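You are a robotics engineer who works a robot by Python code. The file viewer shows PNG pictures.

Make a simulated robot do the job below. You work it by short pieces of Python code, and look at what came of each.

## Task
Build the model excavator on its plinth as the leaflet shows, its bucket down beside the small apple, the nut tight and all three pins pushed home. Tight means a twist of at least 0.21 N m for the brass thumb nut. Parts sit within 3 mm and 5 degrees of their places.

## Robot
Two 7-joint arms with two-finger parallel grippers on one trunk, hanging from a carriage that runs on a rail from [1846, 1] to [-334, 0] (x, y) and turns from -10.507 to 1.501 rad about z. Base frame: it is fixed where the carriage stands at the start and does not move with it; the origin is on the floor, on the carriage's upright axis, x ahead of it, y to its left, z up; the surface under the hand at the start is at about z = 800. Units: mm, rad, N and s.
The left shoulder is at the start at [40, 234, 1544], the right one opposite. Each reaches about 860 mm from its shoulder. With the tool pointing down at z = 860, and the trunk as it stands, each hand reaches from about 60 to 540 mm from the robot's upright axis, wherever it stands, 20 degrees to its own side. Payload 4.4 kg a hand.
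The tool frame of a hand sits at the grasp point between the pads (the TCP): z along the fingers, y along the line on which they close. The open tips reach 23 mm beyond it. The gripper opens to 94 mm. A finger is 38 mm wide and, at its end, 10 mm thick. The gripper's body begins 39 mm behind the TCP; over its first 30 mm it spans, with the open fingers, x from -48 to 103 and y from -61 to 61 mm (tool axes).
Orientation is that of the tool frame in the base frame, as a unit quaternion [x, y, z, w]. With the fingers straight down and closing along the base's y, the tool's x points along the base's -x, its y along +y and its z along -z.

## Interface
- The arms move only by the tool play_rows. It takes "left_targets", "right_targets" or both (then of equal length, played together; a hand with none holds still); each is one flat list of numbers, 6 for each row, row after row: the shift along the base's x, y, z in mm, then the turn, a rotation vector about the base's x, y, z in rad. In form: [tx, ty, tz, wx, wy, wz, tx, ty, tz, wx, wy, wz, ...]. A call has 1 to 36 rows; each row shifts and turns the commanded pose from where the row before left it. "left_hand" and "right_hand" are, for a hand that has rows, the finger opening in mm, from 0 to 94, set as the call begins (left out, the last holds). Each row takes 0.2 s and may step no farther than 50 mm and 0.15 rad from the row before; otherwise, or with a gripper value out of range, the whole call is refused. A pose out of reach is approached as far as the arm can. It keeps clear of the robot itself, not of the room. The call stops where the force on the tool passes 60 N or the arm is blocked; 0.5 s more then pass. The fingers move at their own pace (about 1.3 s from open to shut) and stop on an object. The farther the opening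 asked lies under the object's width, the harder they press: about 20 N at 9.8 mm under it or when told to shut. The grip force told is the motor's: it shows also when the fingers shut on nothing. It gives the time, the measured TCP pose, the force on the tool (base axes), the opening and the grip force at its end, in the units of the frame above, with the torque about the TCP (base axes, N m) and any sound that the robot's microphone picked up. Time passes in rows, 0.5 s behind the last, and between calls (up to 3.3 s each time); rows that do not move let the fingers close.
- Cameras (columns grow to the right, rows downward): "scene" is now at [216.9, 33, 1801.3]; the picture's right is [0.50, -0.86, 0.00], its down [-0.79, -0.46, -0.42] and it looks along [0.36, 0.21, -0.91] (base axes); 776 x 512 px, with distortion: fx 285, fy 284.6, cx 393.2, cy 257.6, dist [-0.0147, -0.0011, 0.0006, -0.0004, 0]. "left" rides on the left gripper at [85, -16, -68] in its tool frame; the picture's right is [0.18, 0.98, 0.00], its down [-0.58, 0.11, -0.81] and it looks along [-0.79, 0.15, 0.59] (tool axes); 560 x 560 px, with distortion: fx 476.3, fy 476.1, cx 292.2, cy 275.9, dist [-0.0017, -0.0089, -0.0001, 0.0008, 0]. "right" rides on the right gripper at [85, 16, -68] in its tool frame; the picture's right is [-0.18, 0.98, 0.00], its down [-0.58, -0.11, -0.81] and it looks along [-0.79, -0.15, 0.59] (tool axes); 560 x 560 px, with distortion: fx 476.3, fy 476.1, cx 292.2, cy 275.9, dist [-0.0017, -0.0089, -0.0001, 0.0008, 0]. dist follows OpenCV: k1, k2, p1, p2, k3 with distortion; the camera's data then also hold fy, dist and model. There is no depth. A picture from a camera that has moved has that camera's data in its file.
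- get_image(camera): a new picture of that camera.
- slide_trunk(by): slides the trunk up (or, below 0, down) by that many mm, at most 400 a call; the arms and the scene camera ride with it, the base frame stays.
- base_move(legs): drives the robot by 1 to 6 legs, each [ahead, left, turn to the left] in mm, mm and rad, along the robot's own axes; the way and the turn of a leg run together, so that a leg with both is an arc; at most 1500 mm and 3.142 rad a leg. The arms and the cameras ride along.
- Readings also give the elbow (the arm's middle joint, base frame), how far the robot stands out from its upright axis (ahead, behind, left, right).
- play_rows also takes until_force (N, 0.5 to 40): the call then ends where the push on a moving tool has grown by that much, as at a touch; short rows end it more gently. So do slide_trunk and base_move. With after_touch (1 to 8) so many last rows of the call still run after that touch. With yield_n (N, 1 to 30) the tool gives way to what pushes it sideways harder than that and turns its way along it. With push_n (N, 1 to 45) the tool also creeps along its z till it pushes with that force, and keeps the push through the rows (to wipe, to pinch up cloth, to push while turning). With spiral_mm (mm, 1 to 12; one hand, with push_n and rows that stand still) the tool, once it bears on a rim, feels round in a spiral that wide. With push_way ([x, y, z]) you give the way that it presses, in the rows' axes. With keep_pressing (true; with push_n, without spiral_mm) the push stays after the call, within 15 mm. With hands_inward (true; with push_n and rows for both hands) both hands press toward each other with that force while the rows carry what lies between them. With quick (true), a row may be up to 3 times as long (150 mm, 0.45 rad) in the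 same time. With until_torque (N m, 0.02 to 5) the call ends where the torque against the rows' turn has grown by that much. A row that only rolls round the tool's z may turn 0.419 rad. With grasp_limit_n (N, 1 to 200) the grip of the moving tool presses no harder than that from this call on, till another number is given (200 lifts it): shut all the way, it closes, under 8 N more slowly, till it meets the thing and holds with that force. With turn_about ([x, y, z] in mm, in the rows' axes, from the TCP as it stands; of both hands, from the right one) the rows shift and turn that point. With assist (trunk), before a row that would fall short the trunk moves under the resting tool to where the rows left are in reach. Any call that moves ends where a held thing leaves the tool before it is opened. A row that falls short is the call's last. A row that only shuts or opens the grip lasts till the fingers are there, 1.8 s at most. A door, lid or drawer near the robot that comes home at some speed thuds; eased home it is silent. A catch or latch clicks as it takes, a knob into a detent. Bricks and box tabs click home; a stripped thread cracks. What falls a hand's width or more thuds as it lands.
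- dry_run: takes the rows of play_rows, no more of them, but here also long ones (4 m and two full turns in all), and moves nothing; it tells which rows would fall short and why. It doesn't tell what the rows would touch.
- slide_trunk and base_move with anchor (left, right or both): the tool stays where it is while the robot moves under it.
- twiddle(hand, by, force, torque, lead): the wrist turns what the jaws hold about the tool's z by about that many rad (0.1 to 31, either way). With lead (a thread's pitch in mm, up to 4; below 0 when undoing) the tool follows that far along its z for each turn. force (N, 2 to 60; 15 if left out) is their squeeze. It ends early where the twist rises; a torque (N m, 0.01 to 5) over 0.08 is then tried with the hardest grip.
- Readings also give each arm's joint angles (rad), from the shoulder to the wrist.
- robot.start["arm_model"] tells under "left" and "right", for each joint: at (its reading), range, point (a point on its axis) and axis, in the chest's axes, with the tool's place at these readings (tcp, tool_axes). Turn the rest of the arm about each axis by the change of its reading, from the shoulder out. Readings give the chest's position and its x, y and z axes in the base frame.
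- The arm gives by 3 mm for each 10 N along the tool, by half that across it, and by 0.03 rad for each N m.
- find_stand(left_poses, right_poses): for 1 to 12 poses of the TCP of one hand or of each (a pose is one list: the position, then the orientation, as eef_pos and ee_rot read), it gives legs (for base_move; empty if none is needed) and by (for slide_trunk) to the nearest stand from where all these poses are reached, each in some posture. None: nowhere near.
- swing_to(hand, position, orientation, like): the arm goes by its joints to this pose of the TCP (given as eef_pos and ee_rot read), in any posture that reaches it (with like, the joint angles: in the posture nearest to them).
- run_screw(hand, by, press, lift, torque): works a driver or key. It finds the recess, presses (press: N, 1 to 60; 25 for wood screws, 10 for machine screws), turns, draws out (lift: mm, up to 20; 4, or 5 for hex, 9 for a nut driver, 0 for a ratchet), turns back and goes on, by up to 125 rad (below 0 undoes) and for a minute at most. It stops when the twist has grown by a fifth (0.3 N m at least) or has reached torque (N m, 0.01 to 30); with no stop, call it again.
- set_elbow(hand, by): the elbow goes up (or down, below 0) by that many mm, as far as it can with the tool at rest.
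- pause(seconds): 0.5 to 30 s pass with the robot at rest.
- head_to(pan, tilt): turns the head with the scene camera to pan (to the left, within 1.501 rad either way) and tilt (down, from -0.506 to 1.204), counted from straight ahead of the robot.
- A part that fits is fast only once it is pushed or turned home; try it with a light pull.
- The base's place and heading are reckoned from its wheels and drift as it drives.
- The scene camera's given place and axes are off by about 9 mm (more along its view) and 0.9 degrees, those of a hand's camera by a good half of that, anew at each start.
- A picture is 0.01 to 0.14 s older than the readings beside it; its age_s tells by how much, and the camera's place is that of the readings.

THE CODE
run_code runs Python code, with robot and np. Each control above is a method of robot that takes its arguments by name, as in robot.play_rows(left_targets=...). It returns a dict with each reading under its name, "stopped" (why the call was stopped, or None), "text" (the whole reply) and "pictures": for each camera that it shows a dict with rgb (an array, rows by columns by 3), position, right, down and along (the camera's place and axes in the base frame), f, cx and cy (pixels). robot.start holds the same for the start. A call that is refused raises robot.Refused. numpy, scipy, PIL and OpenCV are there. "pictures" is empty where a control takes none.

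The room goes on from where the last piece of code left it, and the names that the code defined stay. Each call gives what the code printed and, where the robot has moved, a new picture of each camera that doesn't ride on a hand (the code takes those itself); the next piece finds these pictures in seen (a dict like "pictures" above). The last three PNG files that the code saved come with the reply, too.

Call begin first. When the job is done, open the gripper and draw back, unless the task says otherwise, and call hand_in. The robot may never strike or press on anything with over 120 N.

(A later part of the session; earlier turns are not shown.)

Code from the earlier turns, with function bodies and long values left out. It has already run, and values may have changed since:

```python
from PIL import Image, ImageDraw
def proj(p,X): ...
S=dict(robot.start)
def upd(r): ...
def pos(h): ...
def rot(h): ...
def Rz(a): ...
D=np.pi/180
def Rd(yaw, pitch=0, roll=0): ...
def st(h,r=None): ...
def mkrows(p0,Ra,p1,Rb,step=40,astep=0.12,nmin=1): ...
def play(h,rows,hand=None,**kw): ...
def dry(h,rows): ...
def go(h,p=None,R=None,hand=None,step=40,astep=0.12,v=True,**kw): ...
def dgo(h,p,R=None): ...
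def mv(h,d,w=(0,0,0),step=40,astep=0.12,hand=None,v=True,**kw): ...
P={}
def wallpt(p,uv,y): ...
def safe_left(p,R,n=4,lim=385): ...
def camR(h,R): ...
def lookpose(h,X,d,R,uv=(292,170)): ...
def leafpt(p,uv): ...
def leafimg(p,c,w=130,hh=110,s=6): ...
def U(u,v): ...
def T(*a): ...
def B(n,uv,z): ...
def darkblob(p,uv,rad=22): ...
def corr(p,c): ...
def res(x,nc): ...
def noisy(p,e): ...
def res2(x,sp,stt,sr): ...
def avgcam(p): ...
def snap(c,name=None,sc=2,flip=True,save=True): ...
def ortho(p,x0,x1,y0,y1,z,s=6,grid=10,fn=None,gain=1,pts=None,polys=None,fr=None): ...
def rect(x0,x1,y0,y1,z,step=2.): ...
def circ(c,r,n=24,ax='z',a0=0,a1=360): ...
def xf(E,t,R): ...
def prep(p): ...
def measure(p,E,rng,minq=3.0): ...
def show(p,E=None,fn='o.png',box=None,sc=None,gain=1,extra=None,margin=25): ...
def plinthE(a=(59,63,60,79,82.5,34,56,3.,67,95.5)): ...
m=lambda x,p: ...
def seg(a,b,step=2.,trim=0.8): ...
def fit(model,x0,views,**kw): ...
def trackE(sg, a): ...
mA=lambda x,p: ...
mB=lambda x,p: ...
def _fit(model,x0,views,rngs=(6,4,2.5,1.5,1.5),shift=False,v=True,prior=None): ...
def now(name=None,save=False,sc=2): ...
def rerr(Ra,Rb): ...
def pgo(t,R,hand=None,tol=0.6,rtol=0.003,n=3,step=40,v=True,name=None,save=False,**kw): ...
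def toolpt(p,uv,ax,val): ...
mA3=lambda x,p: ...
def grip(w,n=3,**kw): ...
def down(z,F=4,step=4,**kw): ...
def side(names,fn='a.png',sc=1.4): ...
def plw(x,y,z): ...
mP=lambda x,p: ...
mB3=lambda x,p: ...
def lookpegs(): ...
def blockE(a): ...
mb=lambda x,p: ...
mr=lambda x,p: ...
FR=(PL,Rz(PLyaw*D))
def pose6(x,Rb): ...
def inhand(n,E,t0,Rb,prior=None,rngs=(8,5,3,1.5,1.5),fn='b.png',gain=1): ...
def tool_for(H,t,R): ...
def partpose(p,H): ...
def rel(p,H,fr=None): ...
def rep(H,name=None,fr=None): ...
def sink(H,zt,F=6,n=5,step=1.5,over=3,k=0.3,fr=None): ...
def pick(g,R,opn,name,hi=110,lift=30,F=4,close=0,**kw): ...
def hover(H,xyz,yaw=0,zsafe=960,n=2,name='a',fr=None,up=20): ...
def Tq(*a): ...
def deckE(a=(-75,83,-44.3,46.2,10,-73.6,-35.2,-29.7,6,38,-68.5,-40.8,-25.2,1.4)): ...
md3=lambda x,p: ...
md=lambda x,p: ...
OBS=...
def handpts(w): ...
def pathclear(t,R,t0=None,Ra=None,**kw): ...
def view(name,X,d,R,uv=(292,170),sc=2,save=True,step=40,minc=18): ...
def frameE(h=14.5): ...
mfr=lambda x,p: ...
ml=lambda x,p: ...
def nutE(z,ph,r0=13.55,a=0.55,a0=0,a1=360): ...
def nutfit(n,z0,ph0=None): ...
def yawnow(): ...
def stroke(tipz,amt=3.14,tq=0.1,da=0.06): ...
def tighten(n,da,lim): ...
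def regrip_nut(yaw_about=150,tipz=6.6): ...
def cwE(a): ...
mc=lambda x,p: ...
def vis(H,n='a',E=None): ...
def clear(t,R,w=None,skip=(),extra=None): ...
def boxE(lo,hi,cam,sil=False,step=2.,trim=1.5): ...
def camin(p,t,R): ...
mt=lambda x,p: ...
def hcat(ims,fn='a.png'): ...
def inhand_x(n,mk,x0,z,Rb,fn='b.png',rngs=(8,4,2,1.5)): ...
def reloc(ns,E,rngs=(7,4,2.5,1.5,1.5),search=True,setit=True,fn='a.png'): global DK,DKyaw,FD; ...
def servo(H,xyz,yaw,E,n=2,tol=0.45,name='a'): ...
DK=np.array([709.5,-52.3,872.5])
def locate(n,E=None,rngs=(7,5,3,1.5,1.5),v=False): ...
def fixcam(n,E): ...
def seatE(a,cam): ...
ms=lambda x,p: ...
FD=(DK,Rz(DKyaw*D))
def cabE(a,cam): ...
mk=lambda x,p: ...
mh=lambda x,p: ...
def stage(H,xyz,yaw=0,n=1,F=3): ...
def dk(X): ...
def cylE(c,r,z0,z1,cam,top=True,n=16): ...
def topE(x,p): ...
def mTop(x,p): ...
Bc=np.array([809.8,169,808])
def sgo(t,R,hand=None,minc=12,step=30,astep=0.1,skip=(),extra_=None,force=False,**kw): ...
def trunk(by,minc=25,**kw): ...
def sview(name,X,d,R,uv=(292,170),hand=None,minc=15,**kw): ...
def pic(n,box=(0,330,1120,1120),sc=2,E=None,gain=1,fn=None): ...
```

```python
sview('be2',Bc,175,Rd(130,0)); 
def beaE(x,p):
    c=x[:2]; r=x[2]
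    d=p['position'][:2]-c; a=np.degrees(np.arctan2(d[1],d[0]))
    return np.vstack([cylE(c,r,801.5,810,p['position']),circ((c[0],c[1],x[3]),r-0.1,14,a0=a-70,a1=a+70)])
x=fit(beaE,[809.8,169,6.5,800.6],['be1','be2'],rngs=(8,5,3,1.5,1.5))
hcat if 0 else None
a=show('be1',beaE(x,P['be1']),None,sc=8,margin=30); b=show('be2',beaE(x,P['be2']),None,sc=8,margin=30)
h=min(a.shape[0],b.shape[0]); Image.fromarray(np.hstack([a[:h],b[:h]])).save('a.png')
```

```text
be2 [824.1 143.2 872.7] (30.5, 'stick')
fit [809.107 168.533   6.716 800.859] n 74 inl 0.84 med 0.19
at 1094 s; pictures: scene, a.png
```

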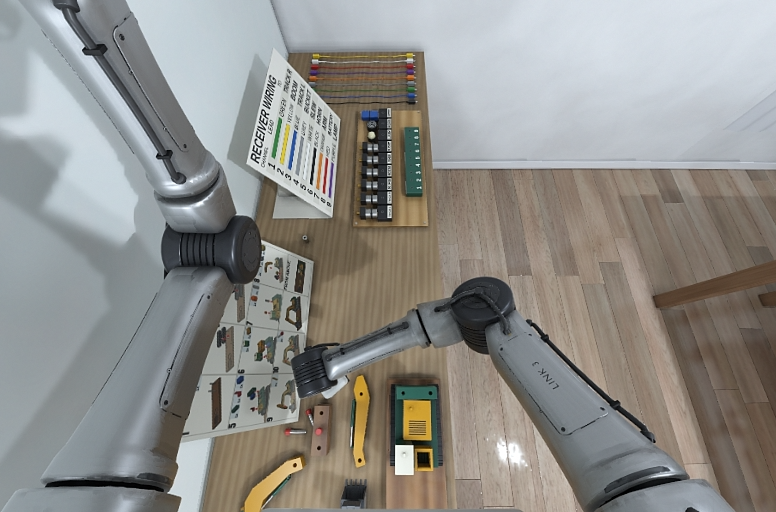

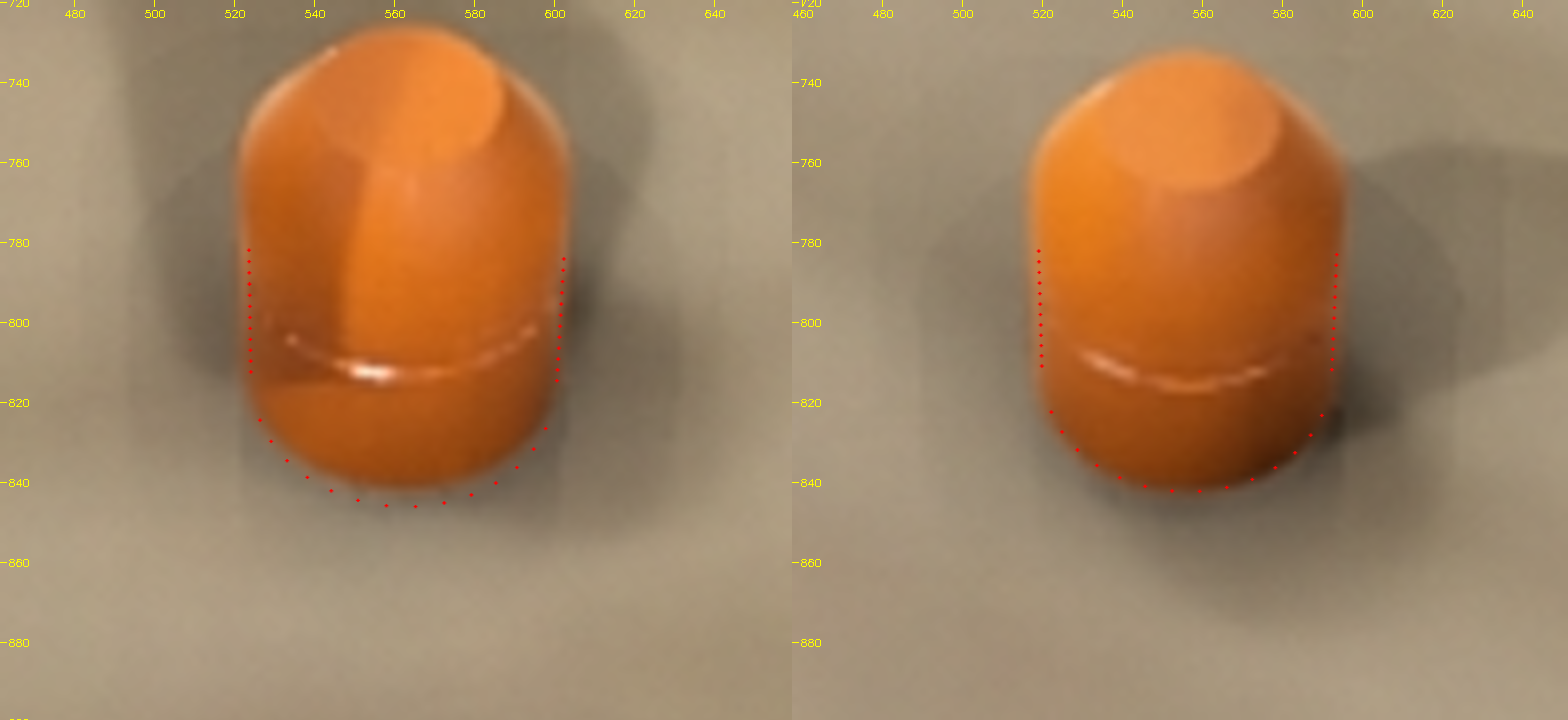

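```python
g=np.array([809.2,168.9,825.8]); R=Rd(90,0)
print(clear(g,R,28,skip=('beacon','table')))
sgo(g+[0,0,55],R,hand=28,skip=('beacon',))
p=pick(g,R,28,'bea',hi=55,lift=30)
pic('bea',box=(300,500,900,1000),sc=4); pic('bea_g',box=(300,500,900,1000),sc=4)
```

```text
(0.0, 'pinblock')
  err [ 0.76 -0.39 -0.82] [ 2.7 -0.5  3.1] mrad
  err [-0.97 -0.51 -1.66] [ 0.5 -0.5  2.8] mrad
  err [ 0.61  0.14 -2.83] [ 0.1 -0.1 -7.7] mrad
  err [-0.43  0.23 -0.02] [ 1.4 -1.3  4.6] mrad
right t 1107.7 pos [808.9 168.7 825.8] yaw 89.8 z [ 0.001  0.001 -1.   ] F [0.0, -0.3, 0.8] T [0.0, 0.0, 0.0] w 12.7 gf 19.6 stop None
    j [0.693, -0.168, -1.866, 1.417, 0.719, -1.391, 0.225] elb [858.1, -145.4, 1069.7] out [637.0, 94.0, 305.0, 300.0] base [595.6, -1.8, -0.009] chest z 1355.5
   >> right joints allow a turn about the tool's z of: [2.094, -3.491]
at grip [-0.406 -0.103  0.436]
F [0.0, 0.6, -0.3] [-0.01, 0.02, 0.01] w 12.7
at 1110 s; pictures: scene, bea.png, bea_g.png
```

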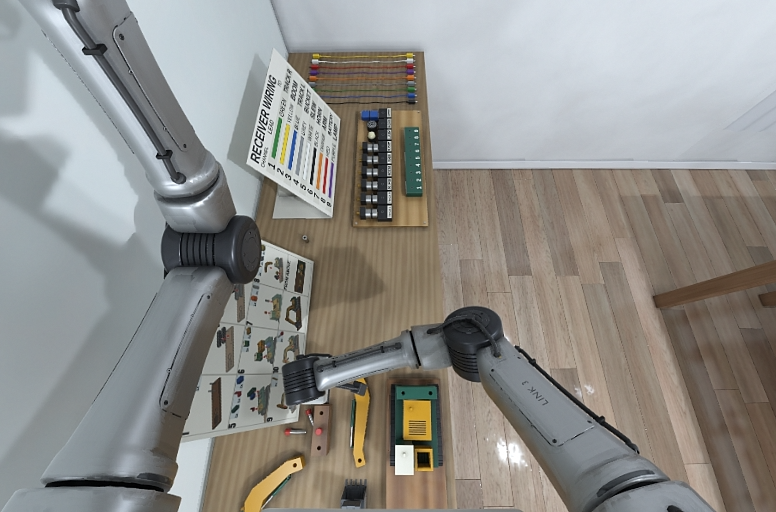

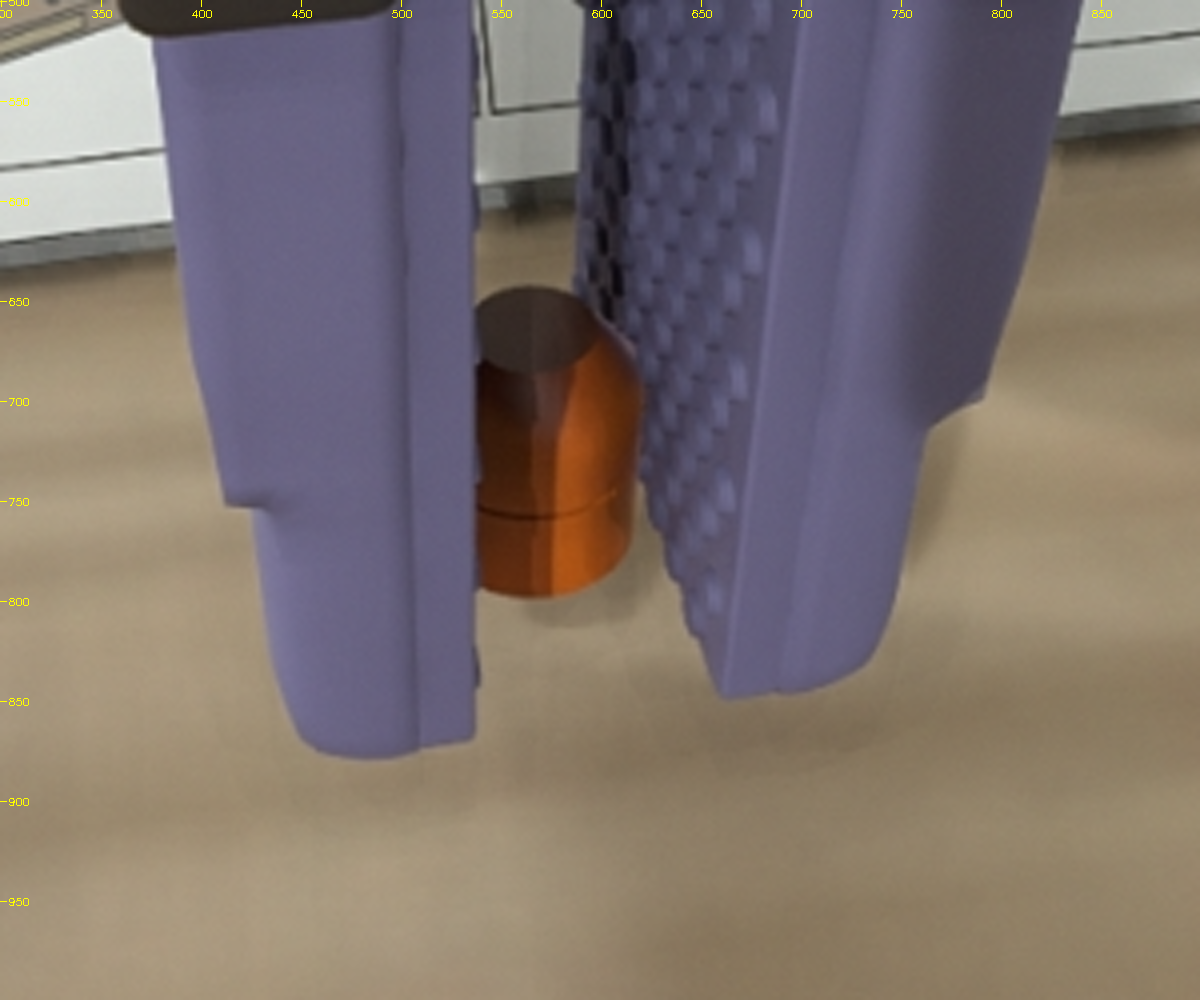

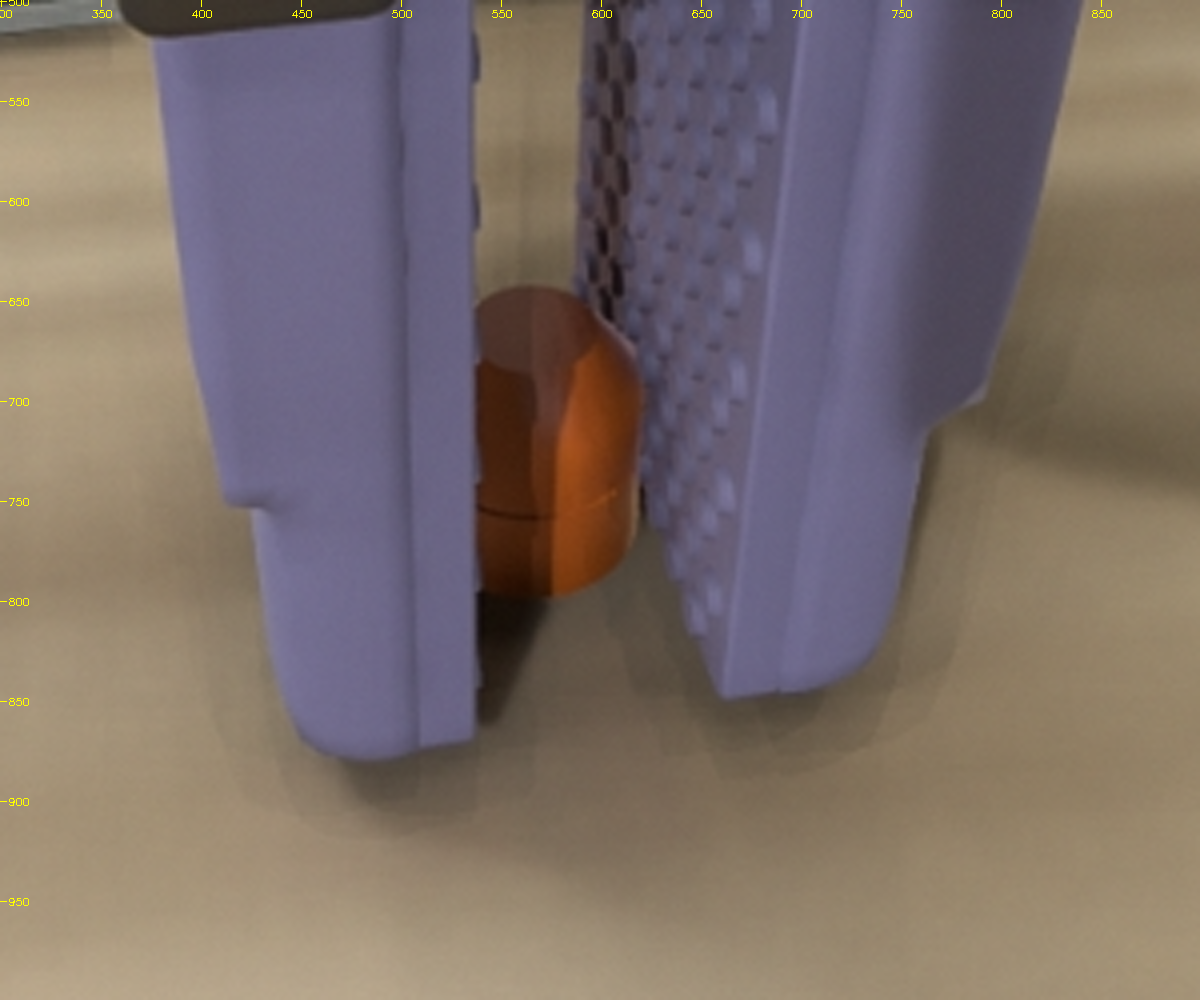

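```python
p=P['bea']
def mb(x,p):
    # tool frame: z down
    E=np.vstack([circ((x[0],x[1],x[2]),6.7,14,a0=-22,a1=75),circ((x[0],x[1],x[2]-x[3]),x[4],24,a0=-40,a1=220)])
    return xf(E,p['tp'],p['tR'])
x=fit(mb,[0,0,25.5,18,4],['bea'],prior=[.05,.05,1.5,.1,.1]); show('bea',mb(x,p),'a.png',sc=10)
Hbe=(np.array(x[:3]),p['tR'].T@Rz(90*D)); Hbe=(Hbe[0],Rd(90,0).T@Rz(90*D))
OBS.pop('beacon')
def mM(x,p):
    cam=camin(p,*FD); k=[n for n in('m1','m2','m3','m4') if P[n]['rgb'] is p['rgb']][0]
    cx,cy,cr,hx,hy,hr,rx0,rx1,ry0,ry1,rz=x[:11]
    E=[]
    if k!='m2': E.append(cylE((cx,cy),cr,66.8,71,cam))
    if k in('m1','m2'): E.append(cylE((hx,hy),hr,42.5,54,cam))
    E.append(rect(-73.9,-35,-30.3,6.3,38.2)); 
    if k=='m1': E+= [seg((rx1,ry0,rz),(rx1,ry1,rz)),seg((rx1,ry0,rz),(-60,ry0,rz)),seg((rx1,ry1,rz),(-60,ry1,rz))]
    if k=='m2': E+= [seg((rx1,ry0,rz),(rx1,ry1,rz)),seg((rx1,ry0,rz-2.5),(-45,ry0,rz-2.5)),seg((rx1,ry1,rz),(-32,ry1,rz)),seg((rx0,ry0,rz-2.5),(rx0,ry1,rz-2.5))]
    if k in('m3','m4'): E+= [seg((rx1,ry0,rz-2.5),(-62,ry0,rz-2.5))]
    return xf(np.vstack(E),*FD)
xm=fit(mM,[-37.6,29.1,3,40.4,14.1,3,-73,-23.3,11,47,66],['m1','m2','m3','m4'],shift=True,rngs=(5,3,1.5,1.5),prior=[.05]*10+[.5])
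sgo([805,140,930],Rd(90,0)); trunk(90)
```

```text
fit [-0.467  0.042 25.499 16.842  3.956] n 25 inl 1.00 med 0.07 
fit [-38.091  28.894   2.842  40.968  13.77    2.774 -72.942 -23.226  10.932  46.89   66.344] n 438 inl 0.89 med 0.14 ('shifts', [[-0.48, -0.19, -0.13], [0.29, -0.06, 0.35], [0.03, 0.48, 0.82], [-0.21, 0.27, 0.76]])
right t 1113.0 pos [ 803.6  139.8 1020.6] yaw 89.8 z [ 0.001  0.001 -1.   ] F [-0.4, 0.0, 0.1] T [0.01, -0.01, -0.01] w 12.7 gf 19.5 stop None
    j [0.817, -0.089, -1.787, 1.791, 0.812, -1.625, 0.367] elb [899.2, -173.9, 1187.0] out [637.0, 94.0, 305.0, 297.0] base [595.5, -1.8, -0.009] chest z 1445.8
at 1113 s; pictures: scene, a.png
```

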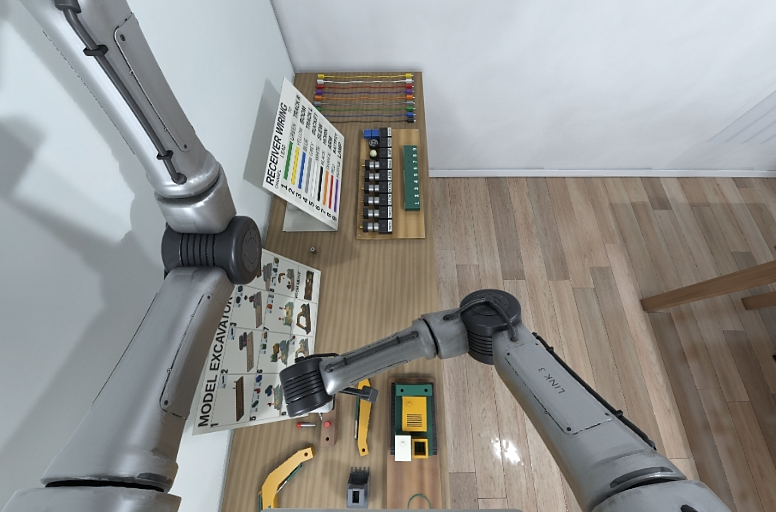

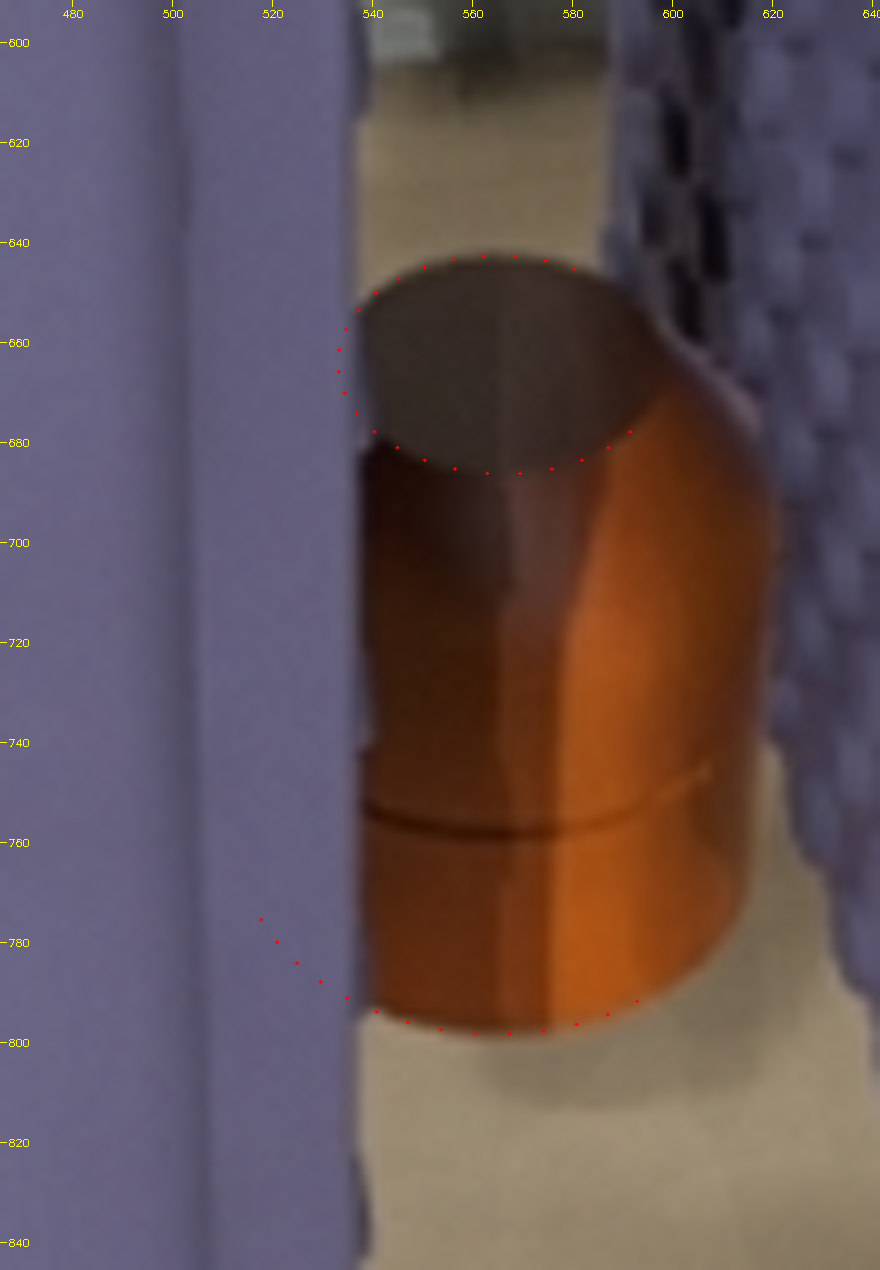

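```python
CP=np.array([-38.1,28.9]); HP=np.array([40.95,13.8])
sgo([700,20,1020],Rd(20,0))
p=hover(Hbe,[CP[0],CP[1],82],0,zsafe=1010)
rep(Hbe,'a',FD)
Eroof=np.vstack([rect(-72.9,-23.2,10.9,46.9,66.3),circ((CP[0],CP[1],66.3),2.85),circ((CP[0],CP[1],72),2.85),rect(-73.9,-35,-30.3,6.3,38.2),rect(-19,56.6,-28.6,28.8,41.5),circ((HP[0],HP[1],55.5),2.5)])
pic('a',box=(100,500,1120,1120),sc=3,E=xf(Eroof,*FD))
```

```text
right t 1120.4 pos [670.9 -21.6 963.7] yaw -0.6 z [-0.004  0.    -1.   ] F [0.7, 0.4, 0.5] T [0.02, -0.02, 0.0] w 12.7 gf 19.8 stop stopped in row 8 (right hand): the force on the tool changed by as much as was asked; the commanded pose now lies on the row's line, as far along as the tool got
    j [0.243, 0.38, -1.7, 2.168, 0.197, -1.756, 1.73] elb [713.1, -344.8, 1098.5] out [637.0, 94.0, 305.0, 409.0] base [595.5, -1.8, -0.009] chest z 1444.5
   >> right joints allow a turn about the tool's z of: [2.443, -5.76]
   >> heard: snap, pop
   >> stopped in row 8 (right hand): the force on the tool changed by as much as was asked; the commanded pose now lies on the row's line, as far along as the tool got
part [-39.13  29.75  64.88] rot [-0.13 -0.09  0.35] F [1.3, -1.1, 1.4] T [-0.04, -0.05, 0.01] w 12.7
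at 1121 s; pictures: scene, a.png
```

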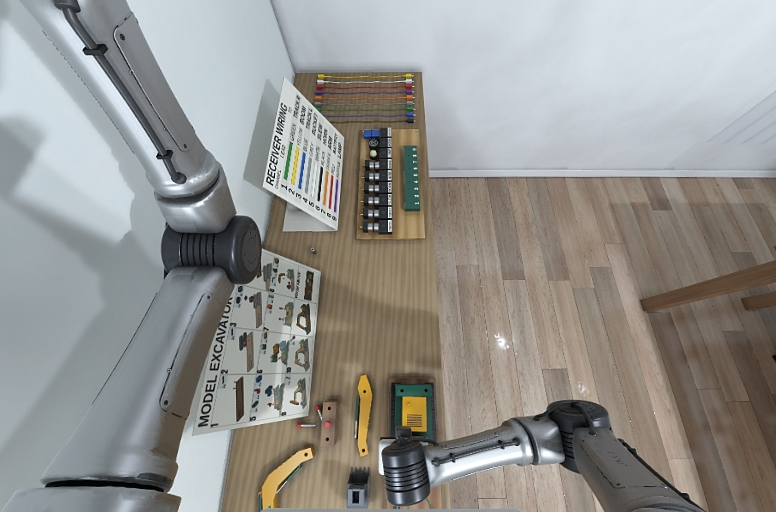

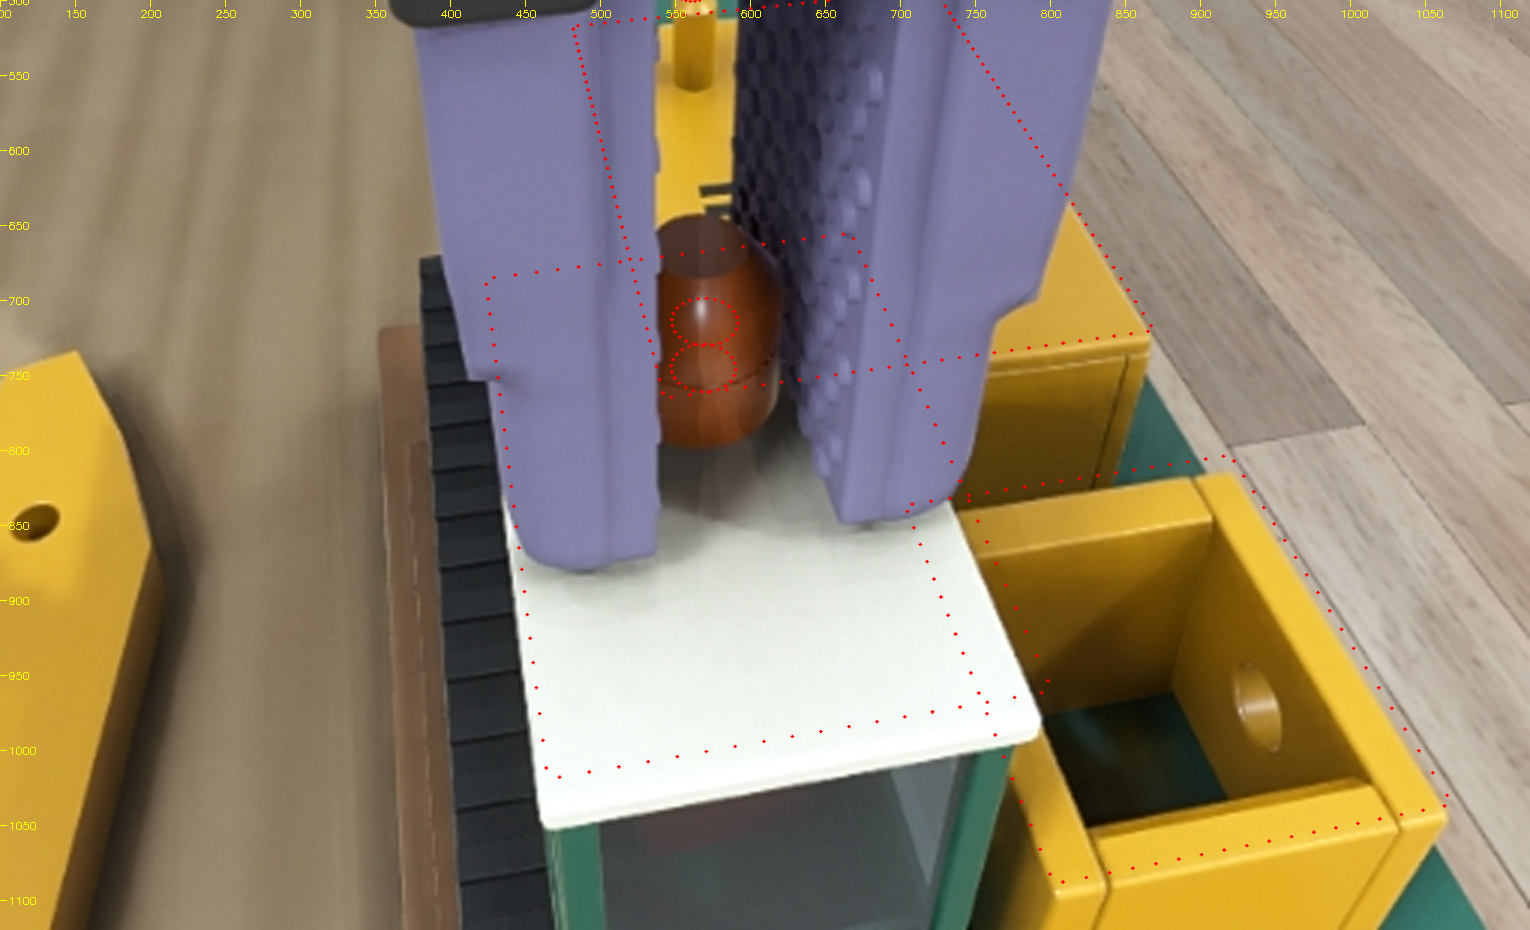

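```python
import functools
FRplinth=FR; FR=FD
p=now('a')
Ea=np.vstack([rect(-73.9,-35,-30.3,6.3,38.2)[:],rect(-69,-41,-25.4,1.35,38.2)])
uv=1119-2*proj(p,xf(Ea,*FD)[:,:3]); Ea=Ea[(uv[:,0]>800)&(uv[:,1]<1115)]
Eb=np.vstack([seg((-19,-28.6,41.5),(-19,-5,41.5)),seg((-19,-28.6,41.5),(0,-28.6,41.5)),seg((-19,-28.6,40),(-19,-28.6,14))])
o=fit(lambda x,p: xf(np.vstack([Ea]),x,FD[1]),DK,['a'],rngs=(9,6,3,1.5,1.5),prior=[.01,.01,.01]); print(o-DK)
print(rel(p,Hbe,(o,FD[1])))
pic('a',box=(100,500,1120,1120),sc=3,E=xf(Eroof,o,FD[1]))
st('right')
```

```text
fit [708.918 -52.657 870.62 ] n 87 inl 0.87 med 0.34 
[-0.265 -0.403 -2.08 ]
(array([-38.879,  30.18 ,  66.998]), array([-0.109, -0.084,  0.361]))
right t 1121.5 pos [670.4 -21.4 962.7] yaw -0.6 z [-0.    -0.002 -1.   ] F [0.7, -0.1, 0.9] T [-0.04, -0.01, 0.04] w 12.7 gf 20.4 stop None
    j [0.241, 0.377, -1.702, 2.166, 0.195, -1.761, 1.73] elb [714.8, -343.3, 1095.2] out [637.0, 94.0, 305.0, 408.0] base [595.6, -1.8, -0.009] chest z 1444.6
at 1121 s; pictures: scene, a.png
```

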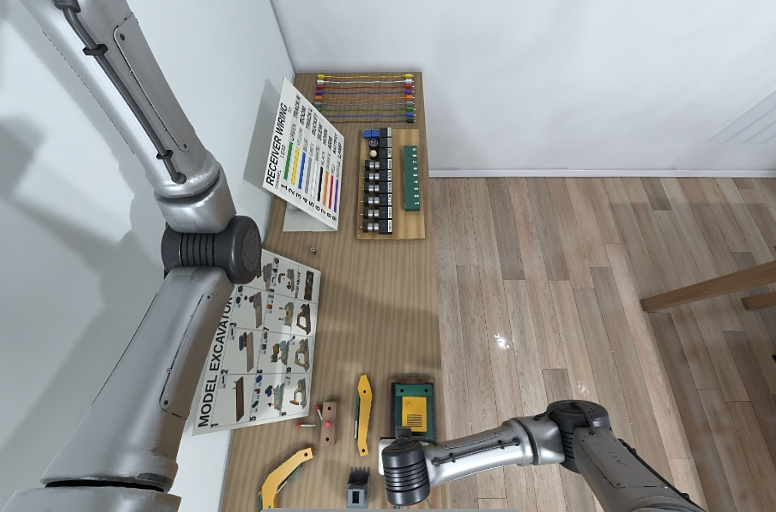

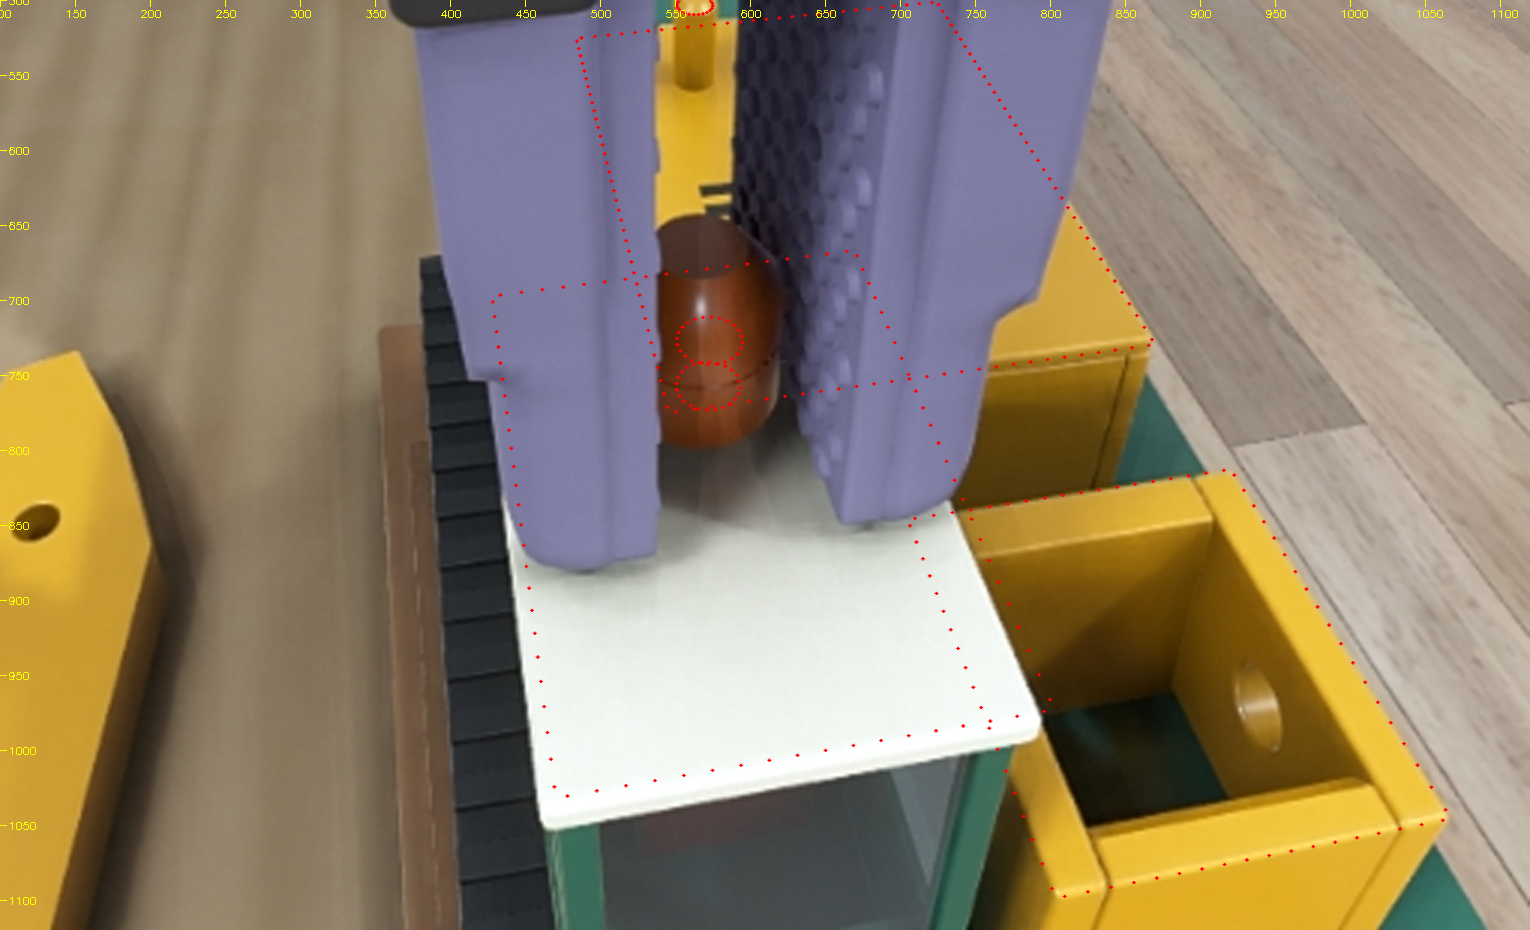

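```python
def heard(r):
    h=[l.strip() for l in r['text'].split('\n') if 'heard' in l or 'felt' in l]
    print('   stop' if r['stopped'] else '   ran', h, 'F',S['right_force'],'T',S['right_torque'],'pos',pos('right'),'w',S['right_grip_width'])
def mF(s=1.0):
    r=upd(robot.pause(seconds=s)); print('mean F',S['right_force'],S['right_torque']); return np.array(S['right_force'])
mF()
r=play('right',[[0.5,-0.9,0,0,0,0]]); heard(r); mF()
r=play('right',[[0,0,-0.6,0,0,0]]*6,until_force=6); heard(r)
p=now('a')
o=fit(lambda x,p: xf(np.vstack([Ea]),x,FD[1]),DK,['a'],rngs=(9,6,3,1.5,1.5),prior=[.01,.01,.01]); print(o-DK)
print(rel(p,Hbe,(o,FD[1])))
pic('a',box=(100,500,1120,1120),sc=3,E=xf(Eroof,o,FD[1]))
```

```text
mean F [1.4, -0.6, 0.9] [-0.06, -0.07, -0.03]
   ran [] F [0.6, -1.1, -1.3] T [0.04, -0.04, 0.0] pos [670.9 -23.3 964.8] w 12.7
mean F [-0.5, -0.5, 0.2] [0.0, -0.04, 0.05]
   stop [] F [-0.1, -0.3, 0.6] T [0.03, -0.02, 0.01] pos [670.7 -22.2 963.6] w 12.7
fit [709.405 -52.469 872.19 ] n 88 inl 0.82 med 0.28 
[ 0.222 -0.214 -0.51 ]
(array([-37.722,  28.851,  66.766]), array([0.001, 0.177, 0.326]))
at 1126 s; pictures: scene, a.png
```

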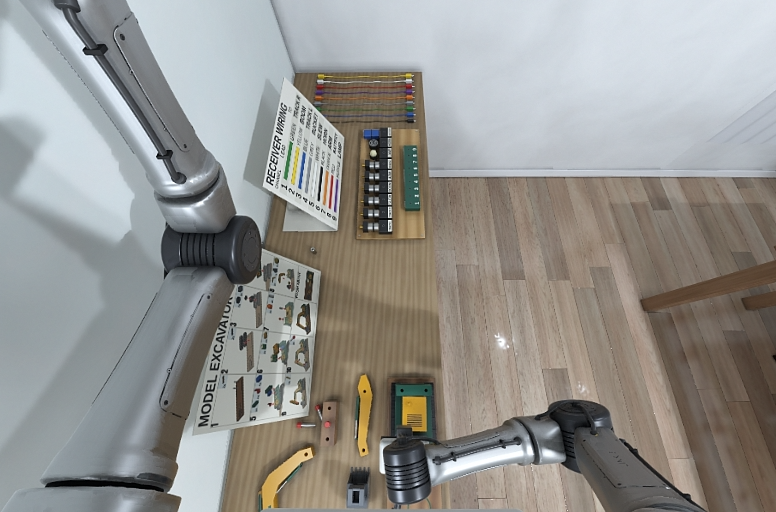

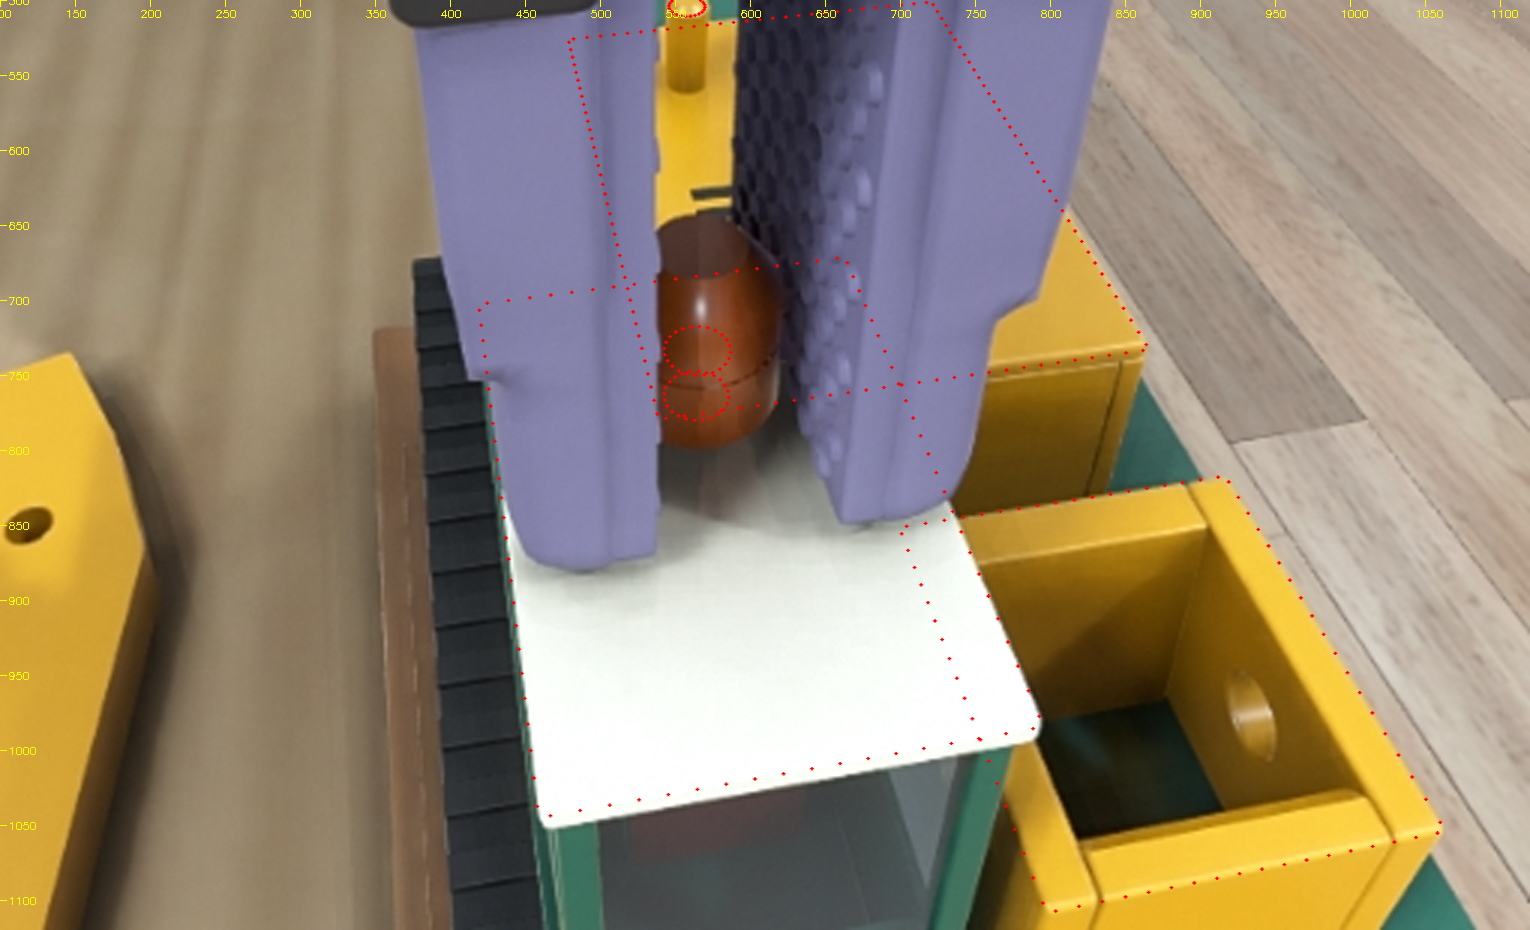

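```python
def chk(n='a'):
    p=now(n)
    o=fit(lambda x,p: xf(np.vstack([Ea]),x,FD[1]),DK,[n],rngs=(9,6,3,1.5,1.5),prior=[.01,.01,.01],v=False)
    print('  by sight',rel(p,Hbe,(o,FD[1]))[0].round(2),'by arm',rel(p,Hbe,FD)[0].round(2)); return o
for i in range(3):
    r=play('right',[[0,0,0.7,0,0,0],[0]*6,[0]*6,[0]*6]); heard(r); o=chk()
    if S['right_force'][2]<-2.5: break
pic('a',box=(100,500,1120,1120),sc=3,E=xf(Eroof,o,FD[1]))
```

```text
ran [] F [-0.5, 0.3, -0.2] T [-0.01, 0.0, 0.03] pos [670.1 -21.1 965.9] w 12.7
  by sight [-38.6   28.95  67.63] by arm [-38.58  29.42  67.24]
   ran [] F [-0.3, 0.4, -0.1] T [0.01, 0.02, -0.02] pos [670.5 -23.6 966.1] w 12.7
  by sight [-38.52  29.83  68.58] by arm [-39.2   28.75  68.2 ]
   ran [] F [0.0, -0.1, -0.3] T [0.0, 0.01, 0.01] pos [671.1 -22.4 967. ] w 12.7
  by sight [-38.53  29.87  69.42] by arm [-38.01  29.23  68.77]
at 1130 s; pictures: scene, a.png
```

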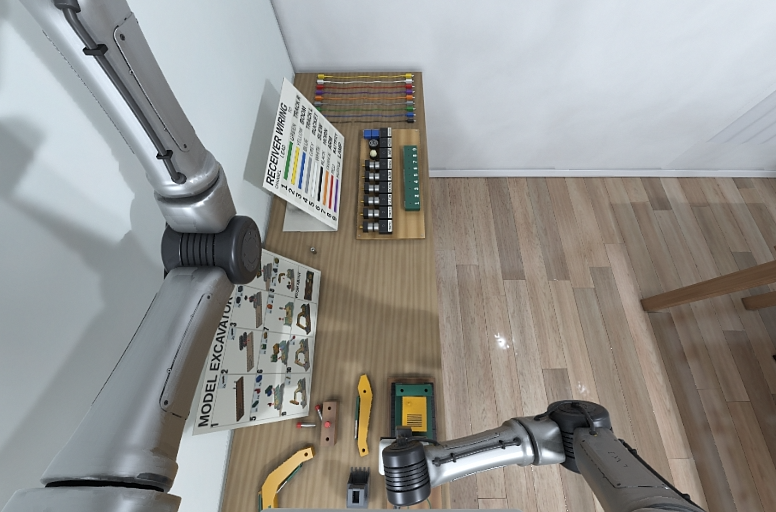

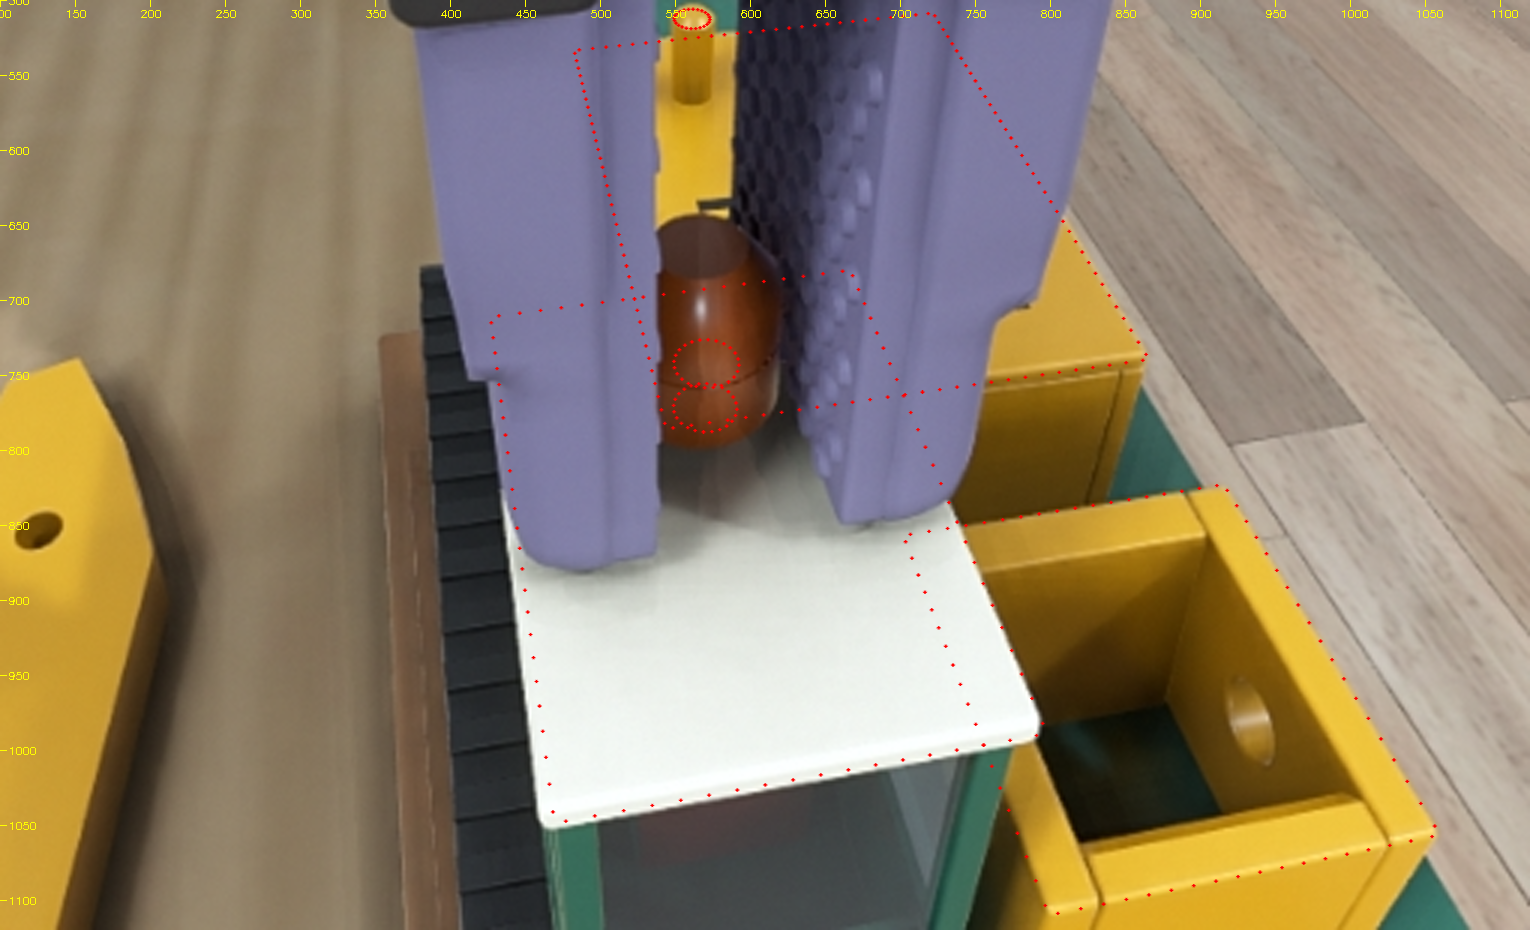

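```python
r=play('right',[[0.3,-0.7,0.5,0,0,0],[0]*6]); o=chk()
r=play('right',[[0]*6]*8,push_n=3); heard(r); o=chk()
pic('a',box=(100,500,1120,1120),sc=3,E=xf(Eroof,o,FD[1]))
```

```text
by sight [-37.51  28.81  70.39] by arm [-37.63  28.37  69.87]
   ran [] F [0.4, -1.1, 3.4] T [0.02, 0.0, 0.02] pos [671.2 -23.4 963.5] w 12.7
  by sight [-37.5   28.94  66.73] by arm [-37.62  28.46  65.62]
at 1134 s; pictures: scene, a.png
```

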